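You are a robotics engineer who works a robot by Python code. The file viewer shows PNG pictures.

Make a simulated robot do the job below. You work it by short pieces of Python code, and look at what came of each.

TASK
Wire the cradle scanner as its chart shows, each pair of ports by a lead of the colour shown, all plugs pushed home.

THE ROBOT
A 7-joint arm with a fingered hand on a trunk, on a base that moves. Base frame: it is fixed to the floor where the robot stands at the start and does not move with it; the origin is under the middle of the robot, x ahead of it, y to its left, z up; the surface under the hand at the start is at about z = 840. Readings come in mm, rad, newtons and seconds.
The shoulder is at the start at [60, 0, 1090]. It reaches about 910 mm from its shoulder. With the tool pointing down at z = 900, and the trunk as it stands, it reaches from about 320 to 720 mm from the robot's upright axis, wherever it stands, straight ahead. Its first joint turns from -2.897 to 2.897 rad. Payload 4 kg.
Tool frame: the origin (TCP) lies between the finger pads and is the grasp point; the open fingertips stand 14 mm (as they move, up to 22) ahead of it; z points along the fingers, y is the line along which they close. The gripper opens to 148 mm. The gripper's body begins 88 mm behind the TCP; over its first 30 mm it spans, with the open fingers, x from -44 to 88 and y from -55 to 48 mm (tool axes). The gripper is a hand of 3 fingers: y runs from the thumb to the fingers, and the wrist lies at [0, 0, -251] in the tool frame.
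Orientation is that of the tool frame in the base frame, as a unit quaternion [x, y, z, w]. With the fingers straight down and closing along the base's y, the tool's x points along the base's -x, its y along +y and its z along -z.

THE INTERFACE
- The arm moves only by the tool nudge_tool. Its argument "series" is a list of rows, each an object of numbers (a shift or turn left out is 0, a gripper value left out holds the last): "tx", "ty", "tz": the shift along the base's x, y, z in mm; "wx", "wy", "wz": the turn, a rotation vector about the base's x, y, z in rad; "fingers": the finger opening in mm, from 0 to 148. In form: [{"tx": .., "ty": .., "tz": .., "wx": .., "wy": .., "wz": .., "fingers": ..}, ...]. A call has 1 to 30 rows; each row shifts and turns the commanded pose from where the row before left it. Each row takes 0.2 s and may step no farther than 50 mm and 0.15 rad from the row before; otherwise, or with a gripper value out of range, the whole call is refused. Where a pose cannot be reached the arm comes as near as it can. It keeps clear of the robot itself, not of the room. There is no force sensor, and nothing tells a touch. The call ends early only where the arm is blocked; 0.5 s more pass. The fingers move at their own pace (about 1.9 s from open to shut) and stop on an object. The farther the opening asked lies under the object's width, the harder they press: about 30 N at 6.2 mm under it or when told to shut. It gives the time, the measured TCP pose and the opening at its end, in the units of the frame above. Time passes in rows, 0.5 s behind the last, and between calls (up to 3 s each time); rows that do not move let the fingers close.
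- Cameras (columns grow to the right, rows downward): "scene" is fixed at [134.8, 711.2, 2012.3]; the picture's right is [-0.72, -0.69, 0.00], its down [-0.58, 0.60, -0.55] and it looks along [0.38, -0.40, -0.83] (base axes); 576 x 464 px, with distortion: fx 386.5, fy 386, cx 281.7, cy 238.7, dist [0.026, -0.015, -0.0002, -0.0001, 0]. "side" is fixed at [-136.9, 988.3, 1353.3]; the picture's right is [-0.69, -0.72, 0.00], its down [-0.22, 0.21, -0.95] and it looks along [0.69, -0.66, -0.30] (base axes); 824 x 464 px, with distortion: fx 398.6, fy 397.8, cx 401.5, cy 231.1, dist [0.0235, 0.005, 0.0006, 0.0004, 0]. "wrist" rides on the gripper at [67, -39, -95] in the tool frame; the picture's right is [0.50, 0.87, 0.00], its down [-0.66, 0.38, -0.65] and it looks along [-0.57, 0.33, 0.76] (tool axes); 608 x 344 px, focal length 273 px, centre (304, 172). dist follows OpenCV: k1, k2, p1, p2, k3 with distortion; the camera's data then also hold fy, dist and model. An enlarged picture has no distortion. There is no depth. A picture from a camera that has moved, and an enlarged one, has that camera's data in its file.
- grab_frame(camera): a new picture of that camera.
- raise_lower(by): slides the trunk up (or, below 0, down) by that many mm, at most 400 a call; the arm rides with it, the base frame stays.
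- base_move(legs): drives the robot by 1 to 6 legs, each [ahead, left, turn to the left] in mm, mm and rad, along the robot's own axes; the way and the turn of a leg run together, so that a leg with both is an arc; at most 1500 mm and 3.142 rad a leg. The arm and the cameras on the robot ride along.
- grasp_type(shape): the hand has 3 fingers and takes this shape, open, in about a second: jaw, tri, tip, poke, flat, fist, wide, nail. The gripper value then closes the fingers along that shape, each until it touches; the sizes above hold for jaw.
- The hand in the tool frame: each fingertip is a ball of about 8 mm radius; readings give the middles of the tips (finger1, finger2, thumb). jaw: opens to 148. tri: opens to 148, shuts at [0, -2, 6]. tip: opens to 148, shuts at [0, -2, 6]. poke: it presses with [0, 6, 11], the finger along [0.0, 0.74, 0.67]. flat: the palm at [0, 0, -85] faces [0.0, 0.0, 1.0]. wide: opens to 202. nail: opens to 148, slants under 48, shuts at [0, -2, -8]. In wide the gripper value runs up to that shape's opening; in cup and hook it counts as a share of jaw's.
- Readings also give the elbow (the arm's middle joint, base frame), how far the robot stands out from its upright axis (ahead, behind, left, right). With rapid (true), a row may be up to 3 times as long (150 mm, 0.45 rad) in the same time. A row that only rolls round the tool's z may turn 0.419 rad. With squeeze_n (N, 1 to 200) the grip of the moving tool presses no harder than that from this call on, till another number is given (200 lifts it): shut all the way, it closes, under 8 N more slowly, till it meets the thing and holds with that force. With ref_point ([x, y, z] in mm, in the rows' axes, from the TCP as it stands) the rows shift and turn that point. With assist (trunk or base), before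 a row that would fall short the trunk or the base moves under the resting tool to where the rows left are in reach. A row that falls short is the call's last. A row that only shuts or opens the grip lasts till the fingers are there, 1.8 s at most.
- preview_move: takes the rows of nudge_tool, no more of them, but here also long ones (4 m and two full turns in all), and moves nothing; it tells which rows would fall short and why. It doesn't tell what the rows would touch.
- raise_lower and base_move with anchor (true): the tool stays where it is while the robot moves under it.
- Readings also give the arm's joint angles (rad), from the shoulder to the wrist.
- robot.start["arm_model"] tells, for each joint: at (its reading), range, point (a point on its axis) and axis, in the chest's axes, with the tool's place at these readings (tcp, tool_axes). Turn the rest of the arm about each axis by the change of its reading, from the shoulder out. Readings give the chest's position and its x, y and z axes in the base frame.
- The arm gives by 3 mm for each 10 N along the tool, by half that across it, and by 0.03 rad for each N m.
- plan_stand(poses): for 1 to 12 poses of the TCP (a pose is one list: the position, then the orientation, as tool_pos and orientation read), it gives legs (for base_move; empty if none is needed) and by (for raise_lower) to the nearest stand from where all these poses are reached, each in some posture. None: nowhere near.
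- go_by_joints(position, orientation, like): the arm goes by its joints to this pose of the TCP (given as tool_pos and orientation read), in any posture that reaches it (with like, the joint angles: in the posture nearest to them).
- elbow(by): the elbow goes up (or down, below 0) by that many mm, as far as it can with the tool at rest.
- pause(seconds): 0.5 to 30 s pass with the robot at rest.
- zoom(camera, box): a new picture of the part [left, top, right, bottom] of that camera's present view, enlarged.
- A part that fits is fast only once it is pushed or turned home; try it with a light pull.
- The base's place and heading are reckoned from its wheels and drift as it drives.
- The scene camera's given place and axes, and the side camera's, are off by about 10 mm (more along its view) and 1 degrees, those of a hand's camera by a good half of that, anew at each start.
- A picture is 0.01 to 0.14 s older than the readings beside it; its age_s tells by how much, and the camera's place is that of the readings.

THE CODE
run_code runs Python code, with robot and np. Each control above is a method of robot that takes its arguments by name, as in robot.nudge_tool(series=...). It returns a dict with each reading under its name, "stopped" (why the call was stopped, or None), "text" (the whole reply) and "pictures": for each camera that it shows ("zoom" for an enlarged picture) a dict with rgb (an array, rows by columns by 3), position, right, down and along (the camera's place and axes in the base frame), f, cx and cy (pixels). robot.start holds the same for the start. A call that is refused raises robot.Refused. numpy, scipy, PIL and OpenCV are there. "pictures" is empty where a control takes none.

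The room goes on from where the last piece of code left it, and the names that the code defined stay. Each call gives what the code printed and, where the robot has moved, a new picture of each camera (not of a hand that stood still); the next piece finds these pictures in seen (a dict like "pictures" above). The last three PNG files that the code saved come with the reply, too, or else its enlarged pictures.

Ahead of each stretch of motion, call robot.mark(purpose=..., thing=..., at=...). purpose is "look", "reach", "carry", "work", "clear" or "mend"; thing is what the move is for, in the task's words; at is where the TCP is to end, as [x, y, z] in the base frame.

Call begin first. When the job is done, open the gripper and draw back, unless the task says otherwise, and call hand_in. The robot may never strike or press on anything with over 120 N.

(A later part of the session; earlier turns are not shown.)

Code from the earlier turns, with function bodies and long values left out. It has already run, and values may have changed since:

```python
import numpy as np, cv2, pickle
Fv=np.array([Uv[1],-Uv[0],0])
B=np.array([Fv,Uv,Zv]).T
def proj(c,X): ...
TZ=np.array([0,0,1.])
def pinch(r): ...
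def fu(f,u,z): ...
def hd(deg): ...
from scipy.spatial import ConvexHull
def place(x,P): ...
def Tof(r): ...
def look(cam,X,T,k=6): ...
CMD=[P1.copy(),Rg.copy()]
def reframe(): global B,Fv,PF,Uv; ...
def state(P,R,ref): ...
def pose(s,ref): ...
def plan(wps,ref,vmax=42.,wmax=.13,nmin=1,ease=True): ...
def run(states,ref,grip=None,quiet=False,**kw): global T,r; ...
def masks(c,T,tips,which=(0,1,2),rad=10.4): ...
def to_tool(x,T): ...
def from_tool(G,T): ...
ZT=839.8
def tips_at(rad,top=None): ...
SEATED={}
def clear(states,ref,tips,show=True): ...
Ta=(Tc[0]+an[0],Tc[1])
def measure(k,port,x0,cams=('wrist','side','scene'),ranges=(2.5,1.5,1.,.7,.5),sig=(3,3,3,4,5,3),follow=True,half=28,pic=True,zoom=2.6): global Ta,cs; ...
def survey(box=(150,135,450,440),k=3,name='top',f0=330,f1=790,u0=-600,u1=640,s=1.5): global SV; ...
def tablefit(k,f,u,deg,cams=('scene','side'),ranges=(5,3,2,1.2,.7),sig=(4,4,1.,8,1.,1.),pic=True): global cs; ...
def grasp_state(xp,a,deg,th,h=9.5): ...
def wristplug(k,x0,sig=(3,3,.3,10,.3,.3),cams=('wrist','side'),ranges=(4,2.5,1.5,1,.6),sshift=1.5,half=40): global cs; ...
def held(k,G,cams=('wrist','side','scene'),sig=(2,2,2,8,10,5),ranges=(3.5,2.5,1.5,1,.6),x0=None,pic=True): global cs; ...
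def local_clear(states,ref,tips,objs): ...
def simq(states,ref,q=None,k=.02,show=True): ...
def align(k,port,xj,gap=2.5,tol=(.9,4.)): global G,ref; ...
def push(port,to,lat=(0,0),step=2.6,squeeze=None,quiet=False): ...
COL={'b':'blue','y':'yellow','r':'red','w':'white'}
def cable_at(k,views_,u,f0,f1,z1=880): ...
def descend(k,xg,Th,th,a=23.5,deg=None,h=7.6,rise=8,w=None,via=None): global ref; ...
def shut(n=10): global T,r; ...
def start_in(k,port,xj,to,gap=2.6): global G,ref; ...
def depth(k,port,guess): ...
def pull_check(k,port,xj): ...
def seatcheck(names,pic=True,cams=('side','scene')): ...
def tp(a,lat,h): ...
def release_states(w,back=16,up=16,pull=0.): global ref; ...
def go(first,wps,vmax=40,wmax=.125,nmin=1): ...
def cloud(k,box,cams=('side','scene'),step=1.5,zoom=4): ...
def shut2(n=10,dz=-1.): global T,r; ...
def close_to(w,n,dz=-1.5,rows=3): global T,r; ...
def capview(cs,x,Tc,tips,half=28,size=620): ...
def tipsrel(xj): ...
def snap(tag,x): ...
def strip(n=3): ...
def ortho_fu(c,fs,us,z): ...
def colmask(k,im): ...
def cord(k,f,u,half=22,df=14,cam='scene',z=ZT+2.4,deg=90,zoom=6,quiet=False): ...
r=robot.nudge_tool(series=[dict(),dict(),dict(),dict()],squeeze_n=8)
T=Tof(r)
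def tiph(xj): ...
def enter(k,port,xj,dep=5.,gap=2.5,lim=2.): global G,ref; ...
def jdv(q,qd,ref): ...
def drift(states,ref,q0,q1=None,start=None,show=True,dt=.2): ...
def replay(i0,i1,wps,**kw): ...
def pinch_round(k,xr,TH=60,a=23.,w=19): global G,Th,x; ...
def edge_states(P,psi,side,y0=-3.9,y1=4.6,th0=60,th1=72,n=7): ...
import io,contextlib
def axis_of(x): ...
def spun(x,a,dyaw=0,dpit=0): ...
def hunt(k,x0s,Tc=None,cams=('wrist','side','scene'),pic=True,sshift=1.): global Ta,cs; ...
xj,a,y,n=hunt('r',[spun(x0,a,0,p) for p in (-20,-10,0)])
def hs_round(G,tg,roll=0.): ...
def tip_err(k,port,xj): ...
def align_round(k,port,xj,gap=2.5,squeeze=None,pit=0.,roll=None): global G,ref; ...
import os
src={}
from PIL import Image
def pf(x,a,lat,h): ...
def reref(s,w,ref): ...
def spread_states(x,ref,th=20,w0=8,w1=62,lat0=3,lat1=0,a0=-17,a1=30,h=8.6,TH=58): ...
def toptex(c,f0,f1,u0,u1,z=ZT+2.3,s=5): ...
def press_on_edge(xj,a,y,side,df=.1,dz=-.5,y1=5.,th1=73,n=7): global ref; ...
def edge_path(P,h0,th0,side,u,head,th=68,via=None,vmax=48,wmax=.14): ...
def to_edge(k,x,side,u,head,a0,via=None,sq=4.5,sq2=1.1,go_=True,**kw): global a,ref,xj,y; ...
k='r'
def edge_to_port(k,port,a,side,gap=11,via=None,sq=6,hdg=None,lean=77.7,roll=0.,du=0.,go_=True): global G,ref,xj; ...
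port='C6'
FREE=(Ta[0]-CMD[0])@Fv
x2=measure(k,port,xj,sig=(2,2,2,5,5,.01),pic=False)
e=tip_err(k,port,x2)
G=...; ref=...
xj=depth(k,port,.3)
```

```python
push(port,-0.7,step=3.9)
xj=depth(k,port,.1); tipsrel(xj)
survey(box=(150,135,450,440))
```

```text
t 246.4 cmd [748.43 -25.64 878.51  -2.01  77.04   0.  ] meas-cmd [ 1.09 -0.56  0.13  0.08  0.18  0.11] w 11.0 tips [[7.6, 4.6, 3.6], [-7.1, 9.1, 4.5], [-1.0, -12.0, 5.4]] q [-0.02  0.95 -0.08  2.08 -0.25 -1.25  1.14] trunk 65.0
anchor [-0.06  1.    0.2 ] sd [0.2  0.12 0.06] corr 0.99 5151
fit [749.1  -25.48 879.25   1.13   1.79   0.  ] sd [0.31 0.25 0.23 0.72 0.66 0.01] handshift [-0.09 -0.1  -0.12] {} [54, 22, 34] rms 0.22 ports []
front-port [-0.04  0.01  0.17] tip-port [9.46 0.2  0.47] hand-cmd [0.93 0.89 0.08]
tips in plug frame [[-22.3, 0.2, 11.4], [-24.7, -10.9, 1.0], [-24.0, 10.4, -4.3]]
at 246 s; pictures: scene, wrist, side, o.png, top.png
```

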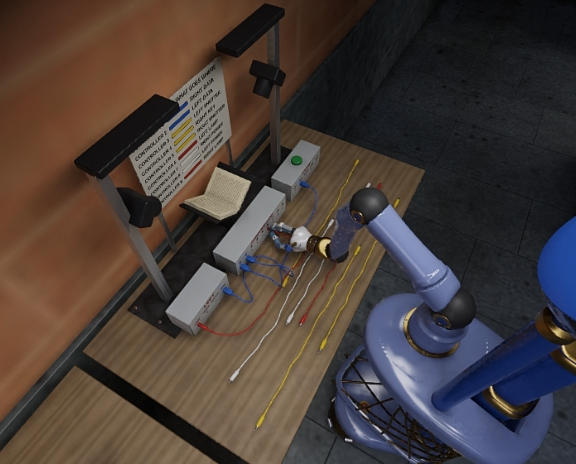

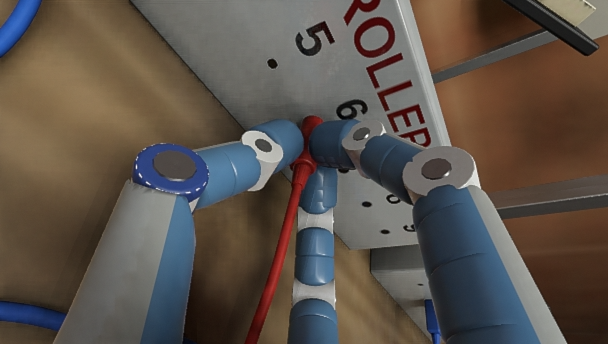

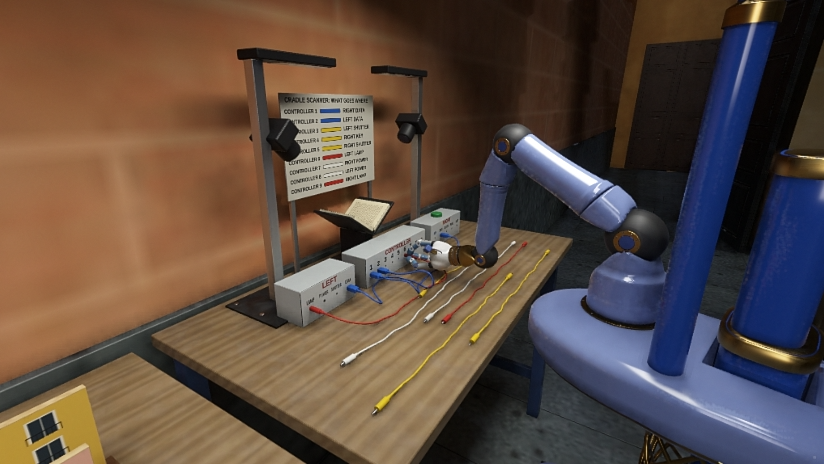

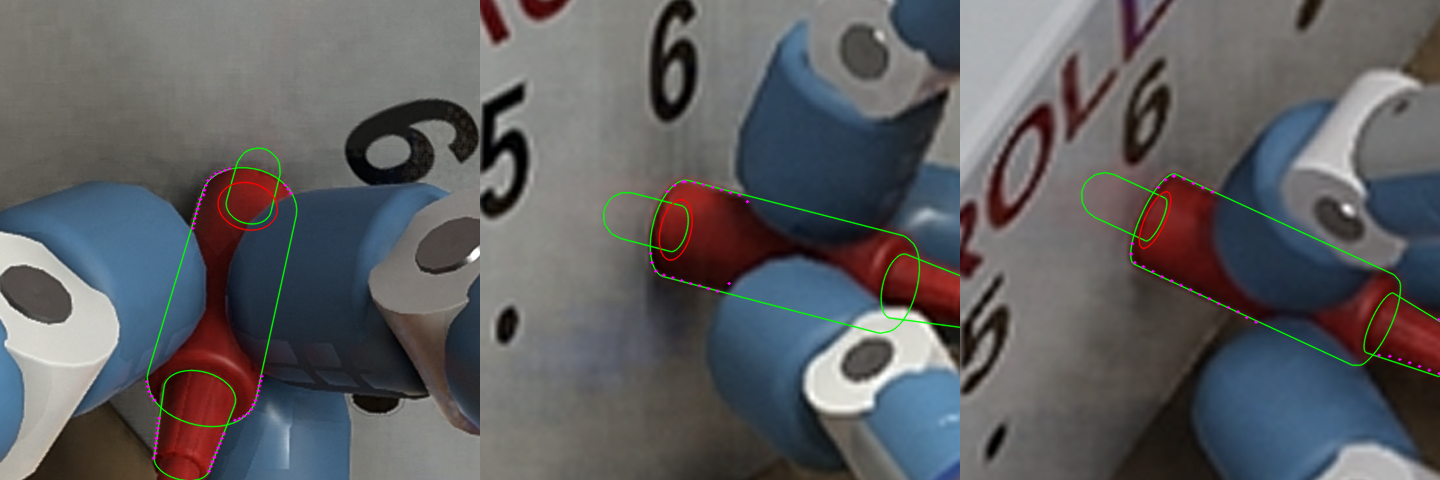

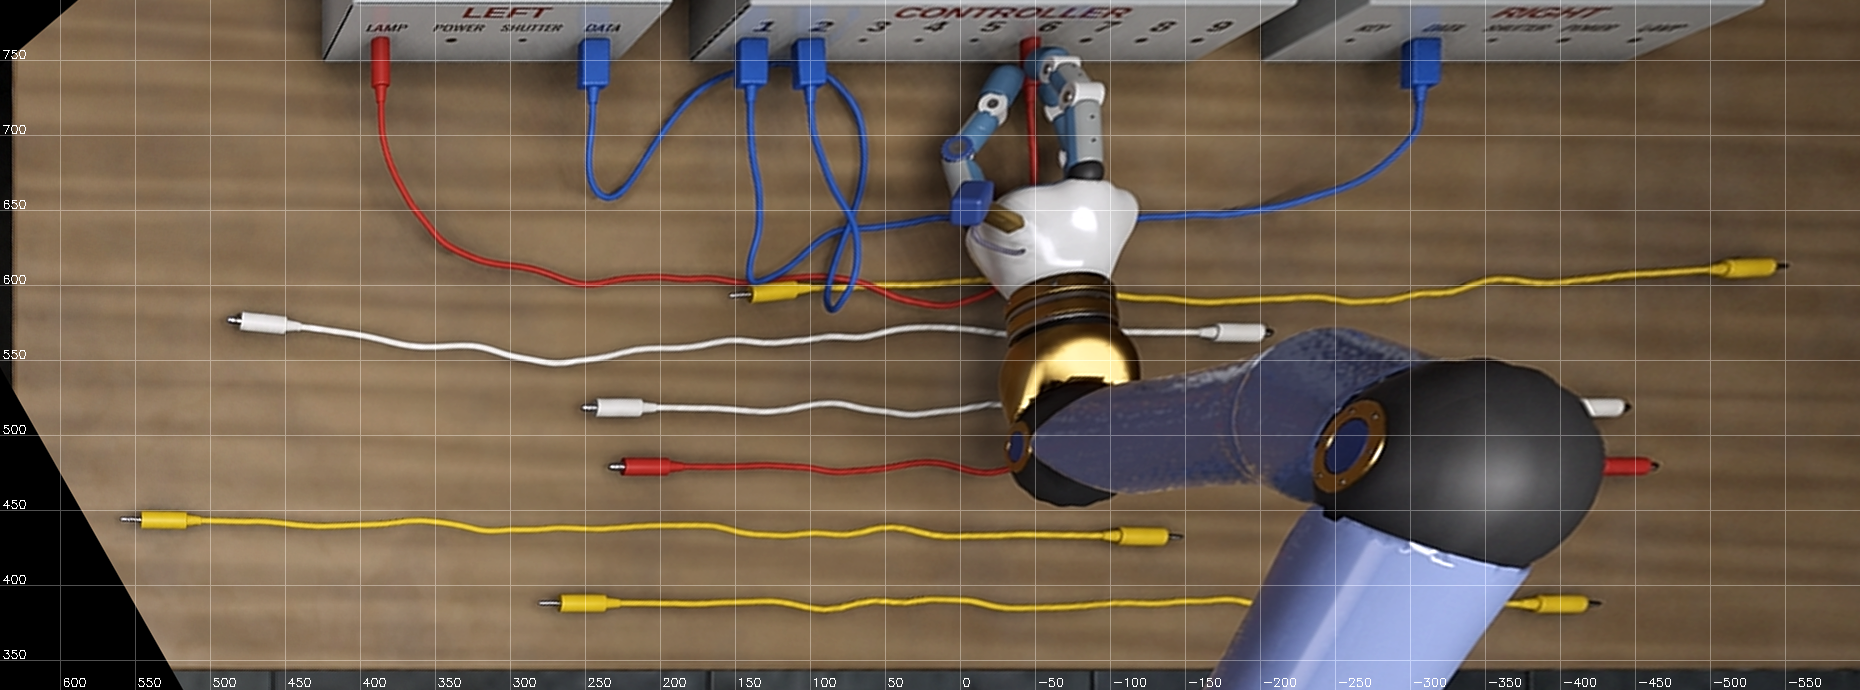

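```python
SEATED['C6']='r'
c=look('scene',fu(610,110,ZT+15),T,5); c2=look('side',fu(610,110,ZT+15),T,6)
Image.fromarray(np.clip(np.hstack([c['rgb'][:460],c2['rgb'][:460]])*1.3,0,255).astype(np.uint8)).resize((1900,624),Image.LANCZOS).save('z.png')
print('robot axis in table frame',B.T@np.array([41,112,0]),'Fv',Fv)
print([ (n,B.T@c_['position']) for n,c_ in (('scene',c),('side',c2))])
print(r.keys())
```

```text
robot axis in table frame [66.38 99.09  0.  ] Fv [0.97 0.24 0.  ]
[('scene', array([ 292.84,  660.6 , 2016.54])), ('side', array([ 103.32,  996.67, 1350.57]))]
dict_keys(['stopped', 'text', 'clock', 'tool_pos', 'orientation', 'width', 'shape', 'fingertips', 'joint angles', 'elbow', "joints allow a turn about the tool's z of", 'trunk travel left (down, up)', 'robot x, y, heading', 'stands out', 'chest position', 'chest axes', 'pictures'])
at 246 s; pictures: z.png
```

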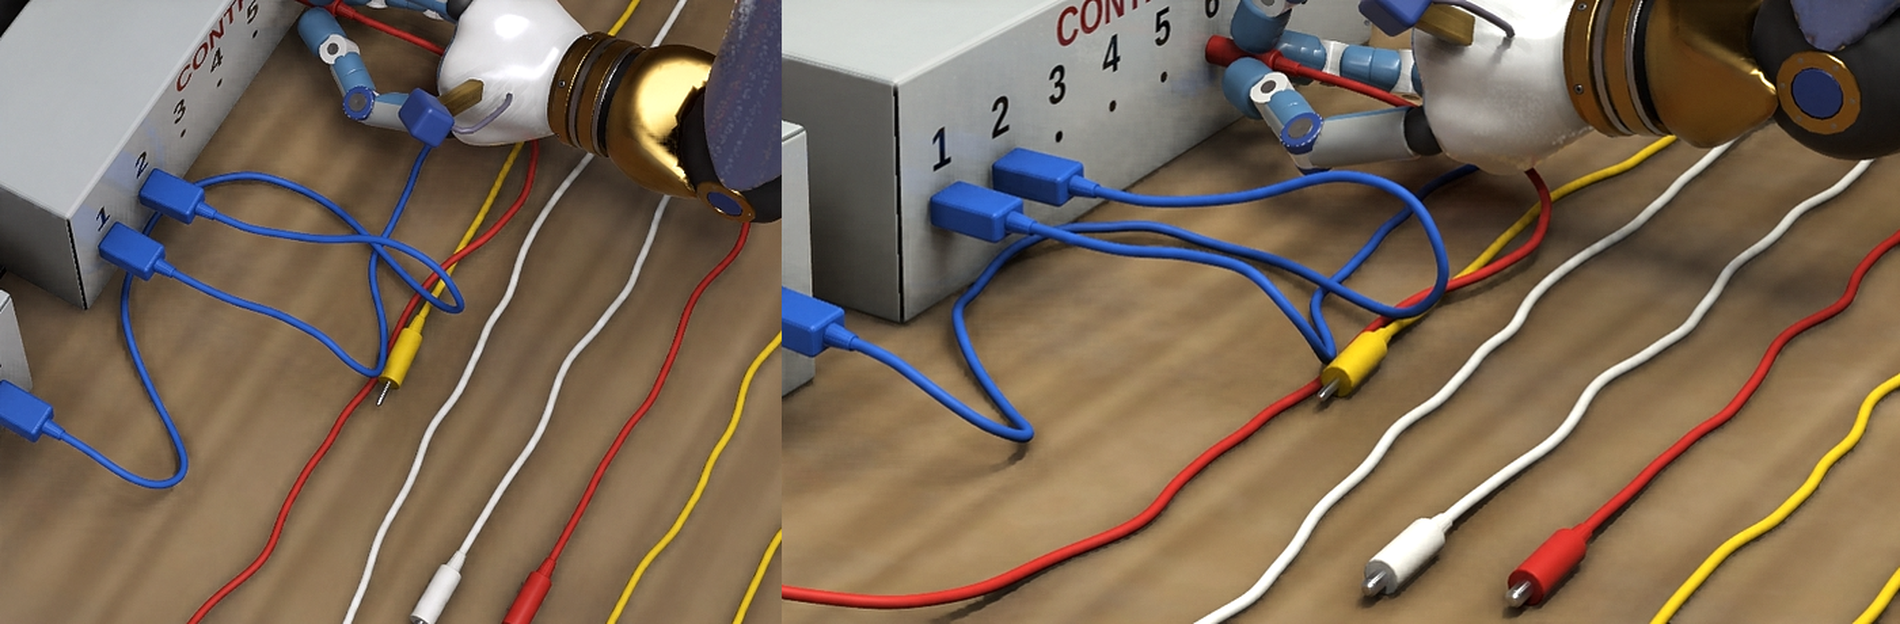

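```python
xw=tablefit('w',568,-200,-90,cams=('scene',))
for u in (-140,-165,-190,-215):
    cord('y',590,u,half=11,df=10); cord('w',518,u,half=11,df=10)
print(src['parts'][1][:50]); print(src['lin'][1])
```

```text
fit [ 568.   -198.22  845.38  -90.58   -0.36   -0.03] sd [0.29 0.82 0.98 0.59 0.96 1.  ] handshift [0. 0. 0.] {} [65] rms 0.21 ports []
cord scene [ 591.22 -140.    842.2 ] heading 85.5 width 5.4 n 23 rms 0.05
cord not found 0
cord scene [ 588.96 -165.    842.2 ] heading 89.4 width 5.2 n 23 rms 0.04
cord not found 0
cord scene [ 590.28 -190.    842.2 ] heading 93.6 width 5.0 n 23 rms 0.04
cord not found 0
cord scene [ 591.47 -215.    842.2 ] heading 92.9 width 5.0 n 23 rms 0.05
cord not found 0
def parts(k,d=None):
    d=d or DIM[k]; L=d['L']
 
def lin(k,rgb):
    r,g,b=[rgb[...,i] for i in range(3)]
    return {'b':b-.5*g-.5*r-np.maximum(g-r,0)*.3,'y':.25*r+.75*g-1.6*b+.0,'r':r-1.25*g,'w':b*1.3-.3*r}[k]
at 246 s; pictures: o.png
```

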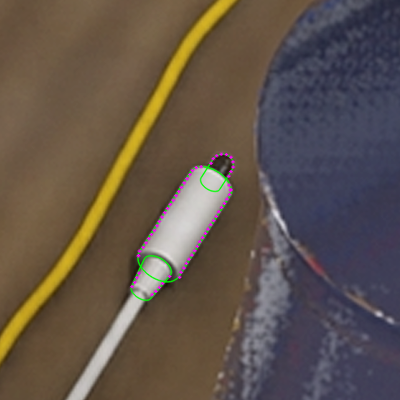

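```python
lib='''
def part_states(x,ref,th=42,w0=8,w1=38,lat0=-3,lat1=3,a0=-17,h=8.8,TH=58,w2=23,a2=23):
    """tips land ahead of the plug, part the cords, then slide back beside the plug while the hand leans over"""
    out=[]; d=x[3]; add=lambda a_,lat,h_,t_,w:out.append((reref(np.r_[pf(x,a_,lat,h_),d,t_,0],w,ref),w))
    add(a0,lat0,h,th,w0); m=max(int(np.ceil((w1-w0)/14)),2)
    for i in range(1,m+1): add(a0,lat0+(lat1-lat0)*i/m,h,th,w0+(w1-w0)*i/m)
    add(a0,lat1,h,th,w1); n=max(int(np.ceil((TH-th)/7.4)),4); m=max(int(np.ceil((w1-w2)/15)),1)
    for i in range(1,m+1): add(a0+3*i/m,lat1*(1-i/m),h+1*i/m,th,w1+(w2-w1)*i/m)
    for i,t in enumerate(np.sin(np.linspace(0,np.pi/2,n+1)[1:])): add(a0+3+(a2-a0-3)*t,0,h+1+1.5*t,th+(TH-th)*(i+1)/n,w2)
    return [o[0] for o in out],[o[1] for o in out]
def leave(wps,w=24,w_end=19,nkeep=7,thing='',vmax=46,wmax=.14,go_=True,up=(-24,0,26)):
    """let go of the seated plug, draw back and up, and go on by wps (states of the pinch point for w_end)"""
    global ref
    ref=pinch(8+w_end/2); s=state(*CMD,ref)
    st=go([s,s],[s+[up[0],up[1],up[2],0,-3,0]]+wps,vmax=vmax,wmax=wmax)
    if not go_: return st
    robot.mark(purpose='clear',thing='seated plug',at=list(pose(st[4],ref)[0]))
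    robot.mark(purpose='reach',thing=thing,at=list(pose(st[-1],ref)[0]))
    for i in range(0,len(st),30): run(st[i:i+30],ref,grip=lambda j,n:w if i+j<nkeep else w_end)
    return st
def qs(st):
    with contextlib.redirect_stdout(io.StringIO()) as o: simq(st,ref,k=0)
    L=o.getvalue().splitlines(); print('\\n'.join(L[::max(len(L)//7,1)]+L[-1:]))
'''
open('lib27.py','w').write(lib); exec(lib,globals())
k='w'; xr=xw.copy(); xr[2]=ZT+5.8; xr[4:]=0
ref=pinch(12); sp,ws=part_states(xr,ref)
wps=[np.r_[660,-75,935,-25,70,0],np.r_[600,-160,925,-65,60,0],sp[0]+[3,8,38,3,4,0],sp[0]+[0,0,14,0,0,0]]
st=leave(wps,w_end=8,go_=False); print(len(st)); qs(st+sp); clear(st[3:],ref,tips_at(19))
for s_,w_ in zip(sp,ws): local_clear([s_],ref,tips_at(8+w_/2),[('W','w',xr)])
```

```text
18
[[ -2.01  77.04  -0.02   0.95  -0.07   2.08  -0.24  -1.26   1.13   0.  ]
 [ -9.87  71.99  -0.06   0.71  -0.09   2.29  -0.1   -1.12   1.12   0.  ]
 [-40.15  66.89  -0.21   0.61  -0.11   2.29   0.64  -0.94   0.95   0.  ]
 [-69.52  58.05  -0.25   0.64  -0.17   2.08   1.42  -0.78   0.56   0.  ]
 [-89.95  43.04  -0.03   0.74  -0.09   1.83   1.97  -0.72   0.18   0.  ]
 [-90.58  42.    -0.01   0.79  -0.09   1.8    1.98  -0.7    0.18   0.  ]
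 [-90.58  46.    -0.1    0.8   -0.12   1.83   1.93  -0.75   0.3    0.  ]
 [-90.58  58.    -0.28   0.89  -0.19   1.84   1.84  -0.91   0.52   0.  ]]
clearance {'table': (12.5, 'tip1', 14)}
near {'W': (1.3, 'tip2', 0)}
near {'W': (6.0, 'tip2', 0)}
near {'W': (9.7, 'tip1', 0)}
near {'W': (11.9, 'tip1', 0)}
near {'W': (11.9, 'tip1', 0)}
near {'W': (7.7, 'tip1', 0)}
near {'W': (3.6, 'tip2', 0)}
near {'W': (3.6, 'tip2', 0)}
near {'W': (3.6, 'tip2', 0)}
near {'W': (3.6, 'tip2', 0)}
at 246 s; pictures: none, as the robot has not moved
```

```python
st=leave(wps,w_end=8,thing='white plug')
x,Th=wristplug('w',xr,sig=(1,1,.2,3,.3,.01),cams=('wrist','side','scene'),half=50)
```

```text
t 251.3 cmd [ 564.83 -215.18  862.6   -90.58   42.      0.  ] meas-cmd [ 0.16 -2.52  0.33  0.02 -0.03 -0.07] w 7.4 tips [[10.6, 5.9, 6.4], [-9.3, 5.9, 5.9], [0.7, -12.1, 6.0]] q [-0.    0.75 -0.07  1.82  1.98 -0.72  0.17] trunk 65.0
fit [ 567.88 -197.89  845.58  -90.88   -0.03   -0.  ] sd [0.21 0.48 0.17 0.3  0.27 0.01] handshift [-0.54  0.38 -0.47] {} [77, 46, 31] rms 0.35 ports []
hand-cmd [-0.45 -0.88 -0.31] tips in plug frame [[32.0, -3.0, 28.6], [18.9, -13.0, 17.4], [18.6, 7.6, 17.1]]
at 251 s; pictures: scene, wrist, side, o.png
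```

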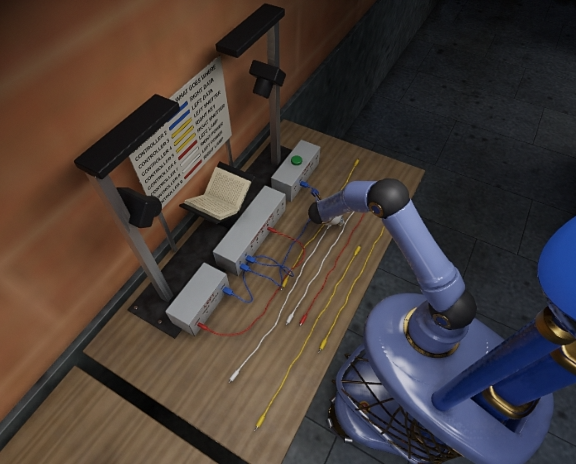

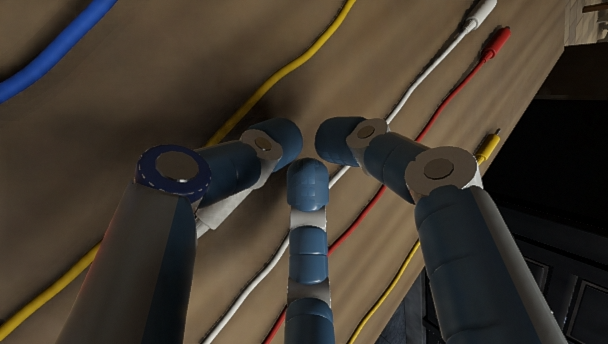

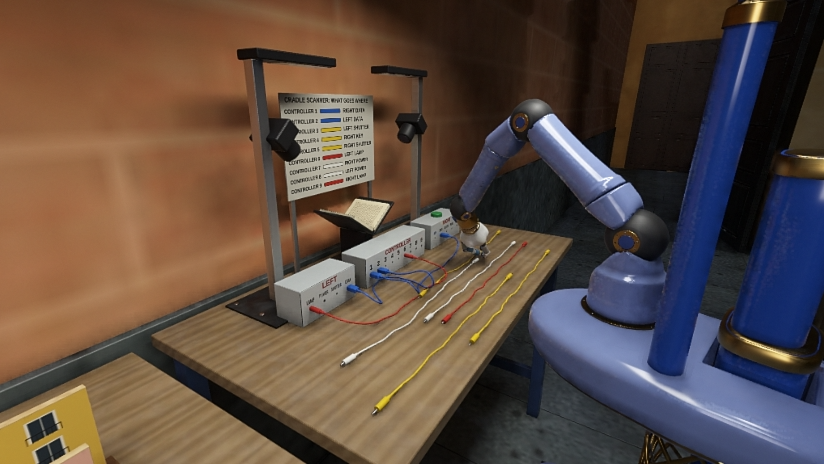

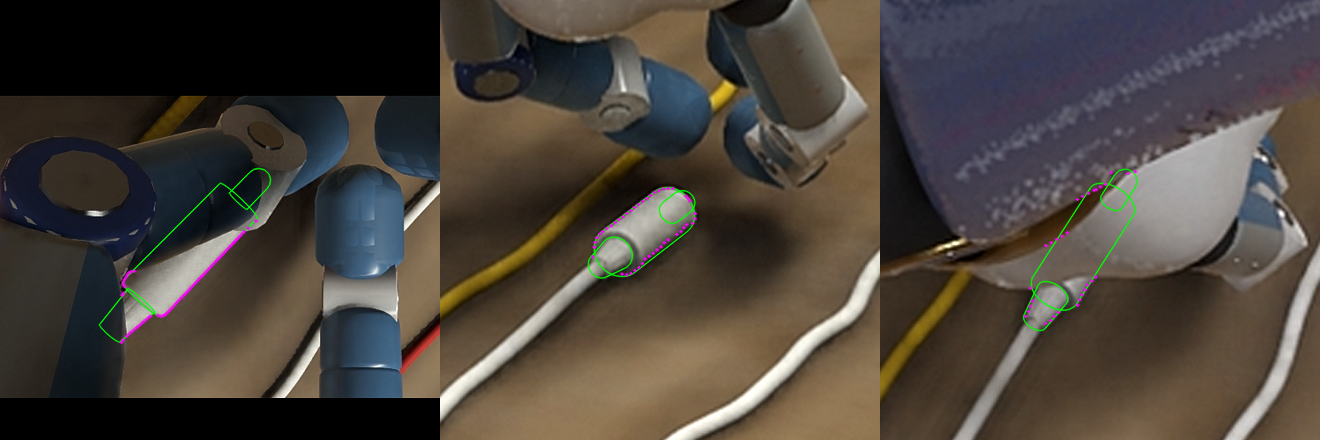

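```python
lib='''
def arm_masks(c,Tc,X):
    """outlines of palm, wrist and forearm where they are nearer to the camera than the point X"""
    out=[]; P,R=Tc; an=np.linspace(0,2*np.pi,14,endpoint=False); dX=(X-c['position'])@c['along']
    W=P-R@TZ*251; E=np.array(r['elbow'],float)
    caps=[(P-R@TZ*92,44,P-R@TZ*125,36),(P-R@TZ*125,32,W,44),(W,48,E,58),(P+R@np.array([71.5,-41.5,-101]),18,P+R@np.array([30,-17,-110]),8)]
    for A,ra,Bq,rb in caps:
        if min((A-c['position'])@c['along'],(Bq-c['position'])@c['along'])>dX: continue
        ring=np.cos(an)[:,None]*np.array(c['right'])+np.sin(an)[:,None]*np.array(c['down'])
        uv=proj(c,np.vstack([A+ring*ra,Bq+ring*rb])); out.append(uv[ConvexHull(uv).vertices])
    return out
def views(x0,Tc,cams=('wrist','side','scene'),zoom=2.6,fwd=0.):
    cen=place(x0,np.array([[-8.+fwd,0,0]]))[0]
    cs=[look(c,cen,Tc,zoom if c=='wrist' else 6) for c in cams]
    for c in cs:
        c['masks']=masks(c,Tc,r['fingertips'],(0,2) if c['cam']=='wrist' else (0,1,2))
        if c['cam']!='wrist' and k=='w': c['masks']+=arm_masks(c,Tc,cen)
    return cs
'''
print(src['masks'][1]); print(src['inpoly'][1]); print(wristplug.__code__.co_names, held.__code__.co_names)
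open('lib28.py','w').write(lib); exec(lib,globals())
sp,ws=part_states(xr,ref); off=np.array([-.4,-.8,-.2,0,0,0]); sp=[s_-off for s_ in sp]
s=state(*CMD,ref); st=[s+(sp[0]-s)*.6]+sp; ws=[8]+ws
robot.mark(purpose='reach',thing='white plug, parting the cord beside it',at=list(pose(st[-1],ref)[0]))
run(st,ref,grip=lambda i,n:ws[i])
x,Th=wristplug('w',xr,sig=(1.5,1.5,.2,4,.3,.01),cams=('wrist','side'),half=55)
cord('y',600,-160,half=10,df=14,cam='side'); cord('y',600,-215,half=10,df=14,cam='wrist',zoom=1.5);
```

```text
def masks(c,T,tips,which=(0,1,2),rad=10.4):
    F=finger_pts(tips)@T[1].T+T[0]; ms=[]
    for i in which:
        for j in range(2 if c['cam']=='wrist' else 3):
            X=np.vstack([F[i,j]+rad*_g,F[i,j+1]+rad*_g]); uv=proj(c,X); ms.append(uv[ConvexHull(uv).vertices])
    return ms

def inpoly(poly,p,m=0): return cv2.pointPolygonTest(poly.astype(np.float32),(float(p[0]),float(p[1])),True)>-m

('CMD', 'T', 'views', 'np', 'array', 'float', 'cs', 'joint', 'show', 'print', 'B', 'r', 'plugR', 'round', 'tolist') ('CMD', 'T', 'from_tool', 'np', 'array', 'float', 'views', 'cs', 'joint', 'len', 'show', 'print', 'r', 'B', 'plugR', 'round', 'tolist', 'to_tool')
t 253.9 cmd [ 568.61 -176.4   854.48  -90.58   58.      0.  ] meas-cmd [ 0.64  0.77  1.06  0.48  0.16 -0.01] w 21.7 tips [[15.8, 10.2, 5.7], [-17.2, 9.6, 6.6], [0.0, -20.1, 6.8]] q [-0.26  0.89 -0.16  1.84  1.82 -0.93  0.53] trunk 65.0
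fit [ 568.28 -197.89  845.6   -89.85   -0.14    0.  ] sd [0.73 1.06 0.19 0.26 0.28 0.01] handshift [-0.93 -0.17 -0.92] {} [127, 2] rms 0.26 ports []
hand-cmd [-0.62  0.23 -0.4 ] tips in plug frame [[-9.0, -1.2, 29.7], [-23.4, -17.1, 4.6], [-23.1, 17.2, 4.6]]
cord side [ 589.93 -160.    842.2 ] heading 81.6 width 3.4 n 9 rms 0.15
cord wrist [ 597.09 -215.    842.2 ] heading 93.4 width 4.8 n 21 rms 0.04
at 254 s; pictures: scene, wrist, side, o.png
```

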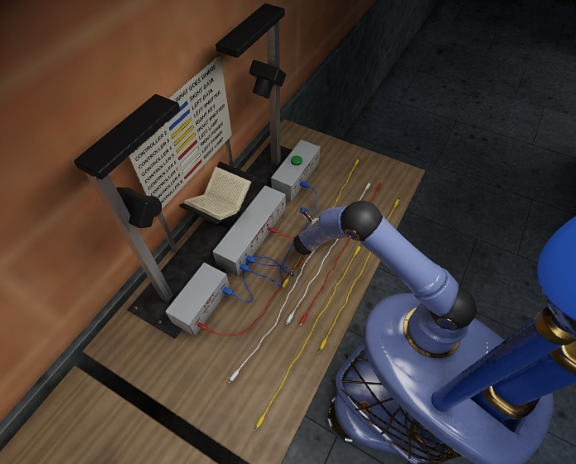

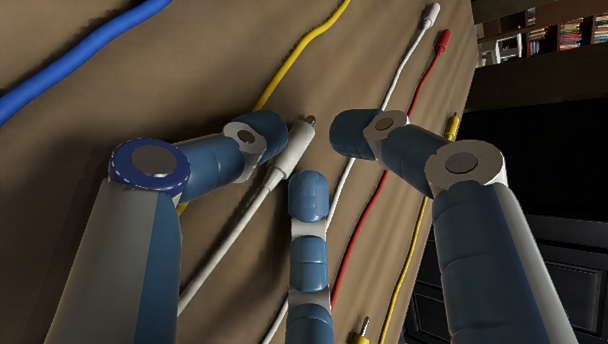

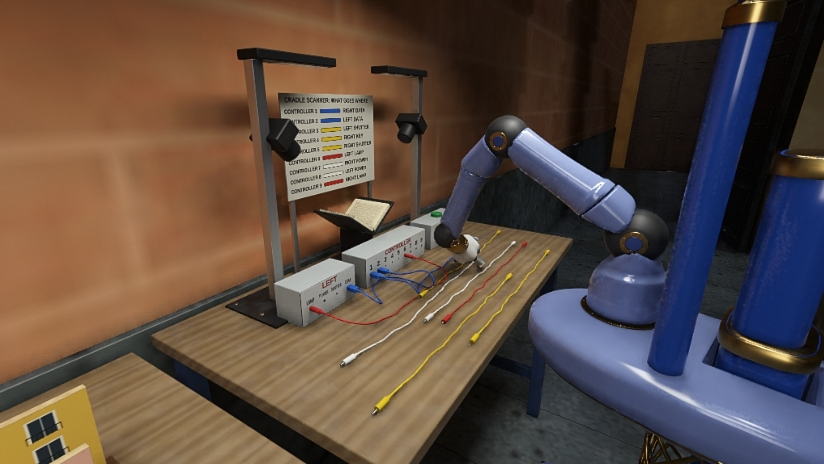

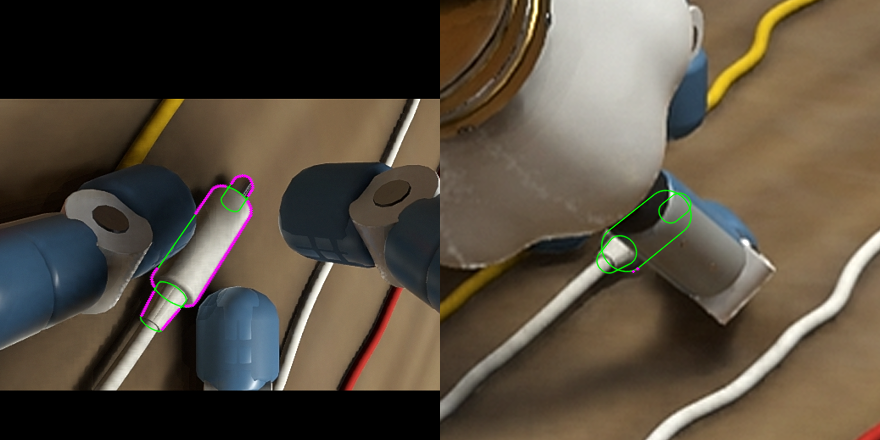

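```python
lib='''
def set_and_pinch(k,x,Th,TH=58,a=23.,lat=0.,dz=-1.7,nmin=2,cams=('wrist','side','scene')):
    """tips down to the table on both sides of the plug, and shut them gently, in one go"""
    global ref,G
    ref=pinch(17.5); off=np.r_[B.T@(Th[0]-CMD[0]),0,0,0]; xg=x.copy(); xg[4:]=0; xg[2]=ZT+5.8
    gs=grasp_state(xg,a,xg[3],TH,7.4)-off*.8; gs[:3]+=lat*(B.T@hd(xg[3]+90)); s=state(*CMD,ref)
    st=plan(([gs+[0,0,5,0,0,0]] if s[2]-gs[2]>9 else [])+[gs],ref,vmax=10,nmin=nmin); n=len(st)
    st+=[gs+[0,0,dz*.5,0,0,0],gs+[0,0,dz,0,0,0],gs+[0,0,dz,0,0,0]]
    robot.mark(purpose='reach',thing='%s plug'%COL[k],at=list(pose(st[-1],ref)[0]))
    run(st,ref,grip=lambda i,m:19 if i<n else 9.5,squeeze_n=3)
    x,G=held(k,None,x0=xg,sig=(2,2,.5,8,6,.01),cams=cams)
    return x
'''
open('lib29.py','w').write(lib); exec(lib,globals())
x=set_and_pinch('w',x,Th,TH=54,lat=-1.,cams=('wrist','side'))
```

```text
t 255.3 cmd [ 567.71 -175.08  845.82  -89.85   54.      0.  ] meas-cmd [-0.79 -0.58  1.18 -0.11  0.16 -0.18] w 16.2 tips [[10.6, 5.8, 4.2], [-11.1, 8.0, 4.4], [0.4, -14.2, 4.7]] q [-0.22  0.86 -0.14  1.85  1.84 -0.87  0.48] trunk 65.0
fit [ 568.91 -197.47  845.93  -90.37   -2.64   -0.  ] sd [0.66 0.91 0.4  0.54 0.7  0.01] handshift [ 0.26 -0.17 -0.79] {} [92, 6] rms 0.25 ports []
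change [ 0.64  0.42  0.33 -0.51 -2.64 -0.  ] tips in plug frame [[-12.0, -1.1, 17.1], [-21.4, -14.0, 2.2], [-21.9, 11.0, 1.0]]
at 255 s; pictures: scene, wrist, side, o.png
```

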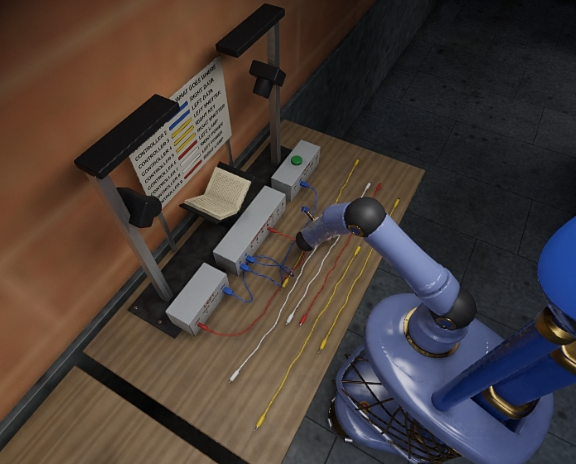

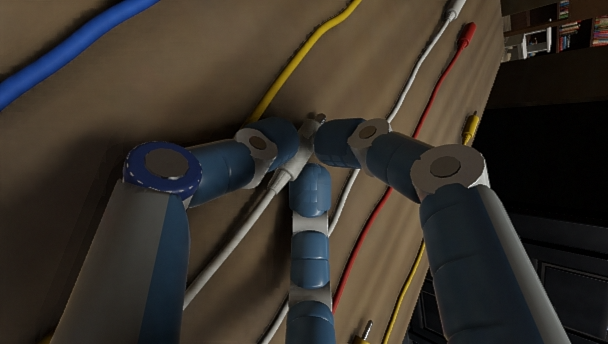

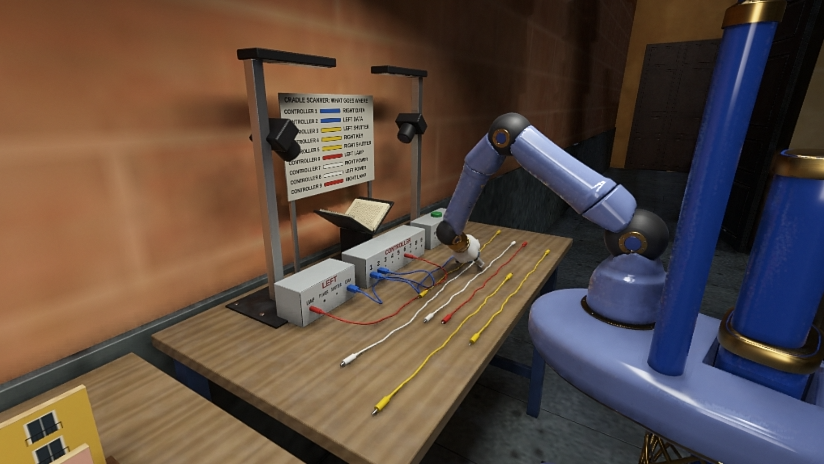

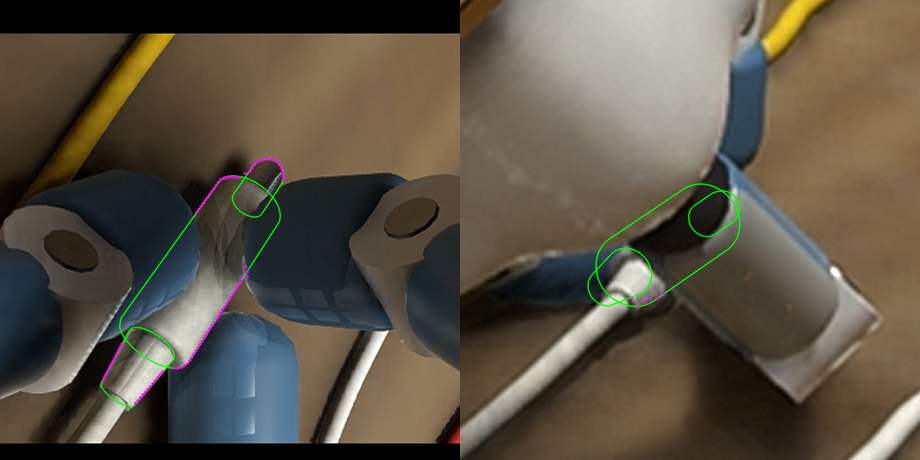

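```python
def refresh():
    global r,T
    rr=robot.grab_frame(camera='wrist')
    if 'fingertips' in rr:
        r=dict(r); r.update({k_:v for k_,v in rr.items() if k_!='pictures'}); T=Tof(r)
    print(rr.get('clock'),rr.get('width'),rr.get('fingertips'))
refresh()
xg=x.copy(); xg[2]=ZT+5.8; xg[4:]=0
x,G=held('w',None,x0=xg,sig=(2,2,.3,8,.5,.01),cams=('wrist',))
st=to_edge('w',x,-1,-112,-59,22.,go_=False); print(len(st)); qs(st); clear(st[1:],ref,tips_at(15.7,12.7))
```

```text
None None None
fit [ 568.   -198.07  845.74  -88.58   -0.32   -0.  ] sd [0.19 0.24 0.26 0.38 0.45 0.01] handshift [ 0.  0. -0.] {} [95] rms 0.32 ports []
change [-0.92 -0.6   0.14  1.79 -0.32 -0.  ] tips in plug frame [[-12.1, -0.1, 18.5], [-22.5, -12.6, 4.1], [-22.3, 12.4, 2.9]]
8
[[-88.67  55.59  -0.24   0.85  -0.15   1.86   1.82  -0.88   0.49   0.  ]
 [-85.21  58.91  -0.29   0.83  -0.16   1.86   1.77  -0.92   0.49   0.  ]
 [-79.23  62.4   -0.33   0.81  -0.18   1.85   1.68  -0.93   0.5    0.  ]
 [-73.12  65.16  -0.37   0.79  -0.2    1.84   1.58  -0.91   0.55   0.  ]
 [-67.    67.27  -0.39   0.78  -0.21   1.82   1.46  -0.87   0.61   0.  ]
 [-62.12  68.    -0.39   0.8   -0.22   1.78   1.37  -0.83   0.68   0.  ]
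 [-59.7   68.    -0.38   0.82  -0.21   1.74   1.31  -0.8    0.73   0.  ]
 [-59.    68.    -0.38   0.83  -0.21   1.73   1.29  -0.79   0.76   0.  ]]
 [-59.    68.    -0.38   0.83  -0.21   1.73   1.29  -0.79   0.76   0.  ]]
clearance {'box1': (7.1, 'tip1', 6)}
at 255 s; pictures: o.png
```

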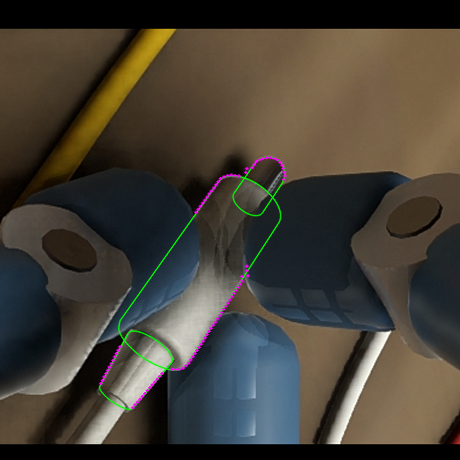

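```python
lib='''
def to_edge(k,x,side,u,head,a0,via=None,sq=4.5,sq2=1.1,go_=True,dwell=1,cams=('wrist','side','scene'),**kw):
    """carry the pinched plug to the box's edge and press it up between the tips"""
    global ref,xj,a,y
    ref=G[0]-a0*G[1][:,0]; s=state(*CMD,ref)
    st=[s+[0,0,-.3,0,0,0]]*dwell+edge_path(s[:3],s[3],s[4],side,u,head,via=via,**kw)
    if not go_: return st
    robot.mark(purpose='carry',thing='%s plug to the edge of the box, to seat it between three fingertips'%COL[k],at=list(pose(st[-1],ref)[0]))
    run(st,ref,squeeze_n=sq)
    x0=from_tool(G,CMD); x0[5]=0; P=x0[:3]-a0*axis_of(x0); x0[4]=0; x0[:3]=P-[0,0,1]+a0*axis_of(x0)
    xj,a,y,n=hunt(k,[spun(x0,a0,0,p) for p in (-4,5,14,23)],cams=cams)
    os.replace('o.png','o1.png')
    ok=n>45 and 15<a<29 and -7.5<y<6 and abs(xj[3]-head)<22
    if not ok: print('NOT OK',n,a,y); return False
    st,Pt=press_on_edge(xj,a,y,side,df=-.3); print('Pt',Pt)
    robot.mark(purpose='work',thing='%s plug, pressed on the edge up between the fingertips'%COL[k],at=list(pose(st[-1],ref)[0]))
    run(st,ref,squeeze_n=sq2)
    x0=np.r_[Pt,xj[3],0,0]; x0[:3]+=(a+1)*axis_of(x0)
    xj,a,y,n=hunt(k,[spun(x0,a,0,p) for p in (-3,4,11)],cams=cams)
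    return True
'''
open('lib30.py','w').write(lib); exec(lib,globals())
ok=to_edge('w',x,-1,-112,-59,22.4); print(ok)
```

```text
t 257.7 cmd [ 749.2 -112.   945.4  -59.    68.    14. ] meas-cmd [ 1.56  1.05  1.45  0.19  0.19 -0.15] w 12.4 tips [[8.1, 4.9, 4.6], [-12.0, 7.2, 5.4], [-0.3, -13.0, 5.0]] q [-0.37  0.83 -0.2   1.72  1.29 -0.8   0.74] trunk 65.0
fit [ 761.24 -130.62  952.65  -60.66   19.68    0.  ] sd [0.61 0.94 1.07 1.48 3.48 0.01] handshift [ 0.03  0.16 -0.14] {} [64, 0, 13] rms 0.25 ports []
tips in plug frame [[-12.5, -4.8, 15.8], [-23.3, -13.0, 0.7], [-22.4, 9.6, 6.5]] a 22.8 y -3.9 hand-cmd [0.81 0.7  0.58]
Pt [ 748.69 -111.89  939.4 ]
t 260.4 cmd [ 749.2  -110.26  934.42  -59.     73.     30.  ] meas-cmd [ 0.52 -0.43  1.92 -0.02  0.25 -0.07] w 12.1 tips [[11.5, 6.0, 4.9], [-10.7, 8.0, 5.9], [0.0, -12.4, 5.8]] q [-0.38  0.9  -0.2   1.78  1.09 -0.92  1.24] trunk 65.0
fit [ 758.74 -131.59  942.99  -58.37    5.22   -0.  ] sd [0.58 0.8  1.02 0.53 1.66 0.01] handshift [-0.71 -0.58  0.12] {} [67, 0, 22] rms 0.32 ports []
tips in plug frame [[-16.4, -6.7, 10.6], [-22.6, -8.9, -10.7], [-21.8, 11.4, 0.0]] a 22.2 y 5.3 hand-cmd [-0.45 -0.78  1.08]
True
at 260 s; pictures: scene, wrist, side, o1.png, o.png
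```

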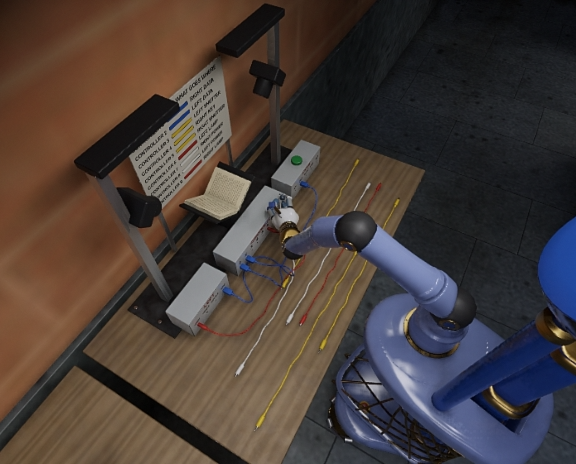

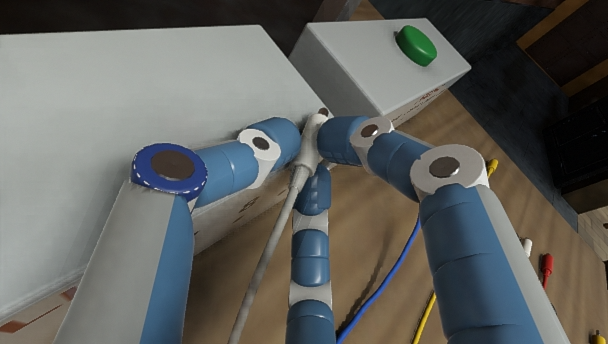

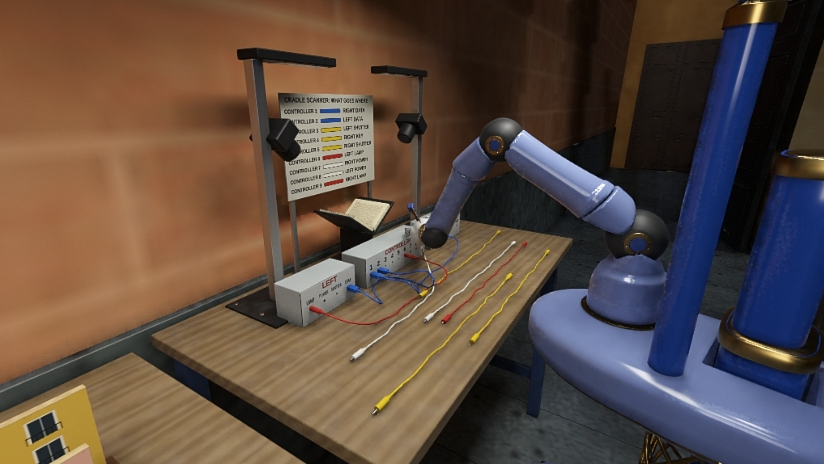

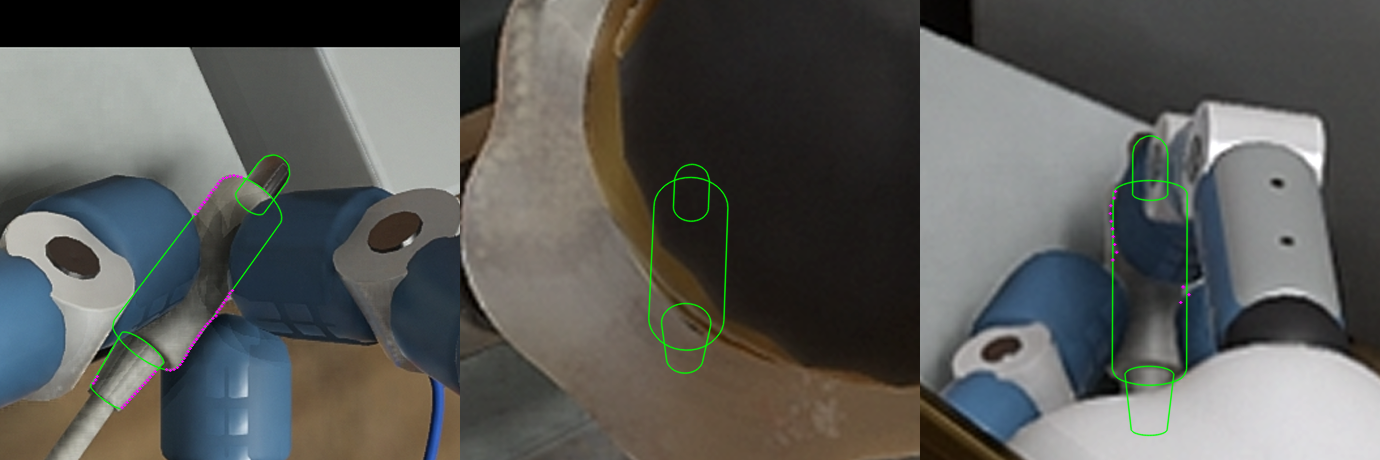

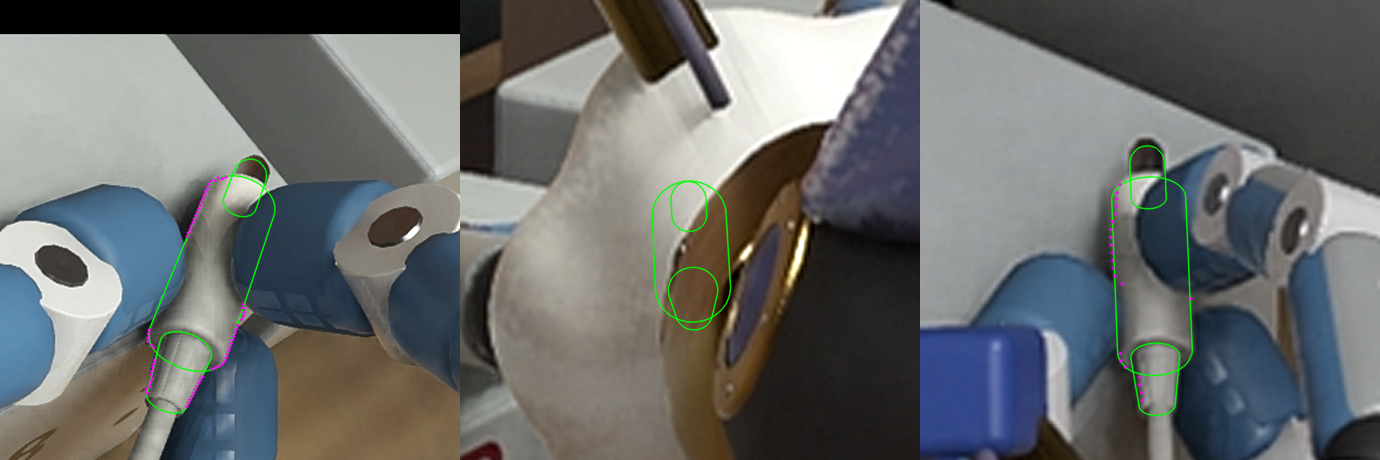

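```python
port='C8'
st=edge_to_port('w',port,23.3,-1,go_=False,hdg=-1.); qs(st); clear(st[4:],ref,tips_at(12.5))
xj=edge_to_port('w',port,23.3,-1,hdg=-1.,sq=7)
```

```text
[[-59.    73.    -0.38   0.9   -0.2    1.78   1.08  -0.92   1.25   0.  ]
 [-59.    74.    -0.38   0.9   -0.2    1.78   1.09  -0.94   1.24   0.  ]
 [-59.    75.9   -0.41   0.91  -0.22   1.75   1.17  -0.96   1.1    0.  ]
 [-55.04  77.    -0.45   0.87  -0.26   1.84   1.12  -0.96   0.96   0.  ]
 [-43.37  77.    -0.43   0.81  -0.31   2.06   0.76  -0.98   1.11   0.  ]
 [-30.59  77.12  -0.35   0.81  -0.33   2.16   0.37  -1.07   1.25   0.  ]
 [-17.52  77.52  -0.25   0.9   -0.37   2.17   0.01  -1.23   1.35   0.  ]
 [ -5.41  77.7   -0.16   1.    -0.41   2.11  -0.28  -1.37   1.4    0.  ]
 [ -1.    77.7   -0.13   1.04  -0.42   2.04  -0.37  -1.39   1.43   0.  ]]
 [ -1.    77.7   -0.13   1.04  -0.42   2.04  -0.37  -1.39   1.43   0.  ]]
clearance {'box1': (3.7, 'tip1', 0), 'table': (14.3, 'fing2', 12)}
t 264.5 cmd [705.29 -97.42 879.08  -1.    77.7    0.  ] meas-cmd [ 0.19 -1.25  0.68  0.15  0.3  -0.04] w 11.7 tips [[9.1, 5.6, 3.6], [-10.9, 5.7, 5.0], [-0.6, -13.5, 5.3]] q [-0.12  1.04 -0.41  2.04 -0.38 -1.39  1.42] trunk 65.0
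fit [726.75 -97.89 878.21  -3.29   2.17  -0.  ] sd [0.33 0.35 0.29 0.63 0.57 0.01] handshift [ 0.52  0.81 -0.16] {} [64, 34, 40] rms 0.38 ports []
tips in plug frame [[-19.5, -0.8, 12.5], [-22.0, -11.0, -4.5], [-22.8, 10.8, -5.3]] a 22.4 y 4.9 hand-cmd [0.62 0.18 0.17]
anchor [-0.09  0.04 -0.65] sd [0.22 0.11 0.08] corr 0.99 2215
fit [726.68 -97.37 878.55   0.48   6.31  -0.  ] sd [0.26 0.26 0.23 0.54 0.49 0.01] handshift [-0.15 -0.3  -0.14] {} [74, 33, 43] rms 0.30 ports []
front-port [-22.41   0.05  -0.53] tip-port [-12.97   0.13   0.52] hand-cmd [-0.24 -0.26 -0.79]
tips in plug frame [[-19.5, -0.4, 12.7], [-23.8, -10.5, -4.1], [-23.3, 11.3, -4.9]]
at 265 s; pictures: scene, wrist, side, o.png
```

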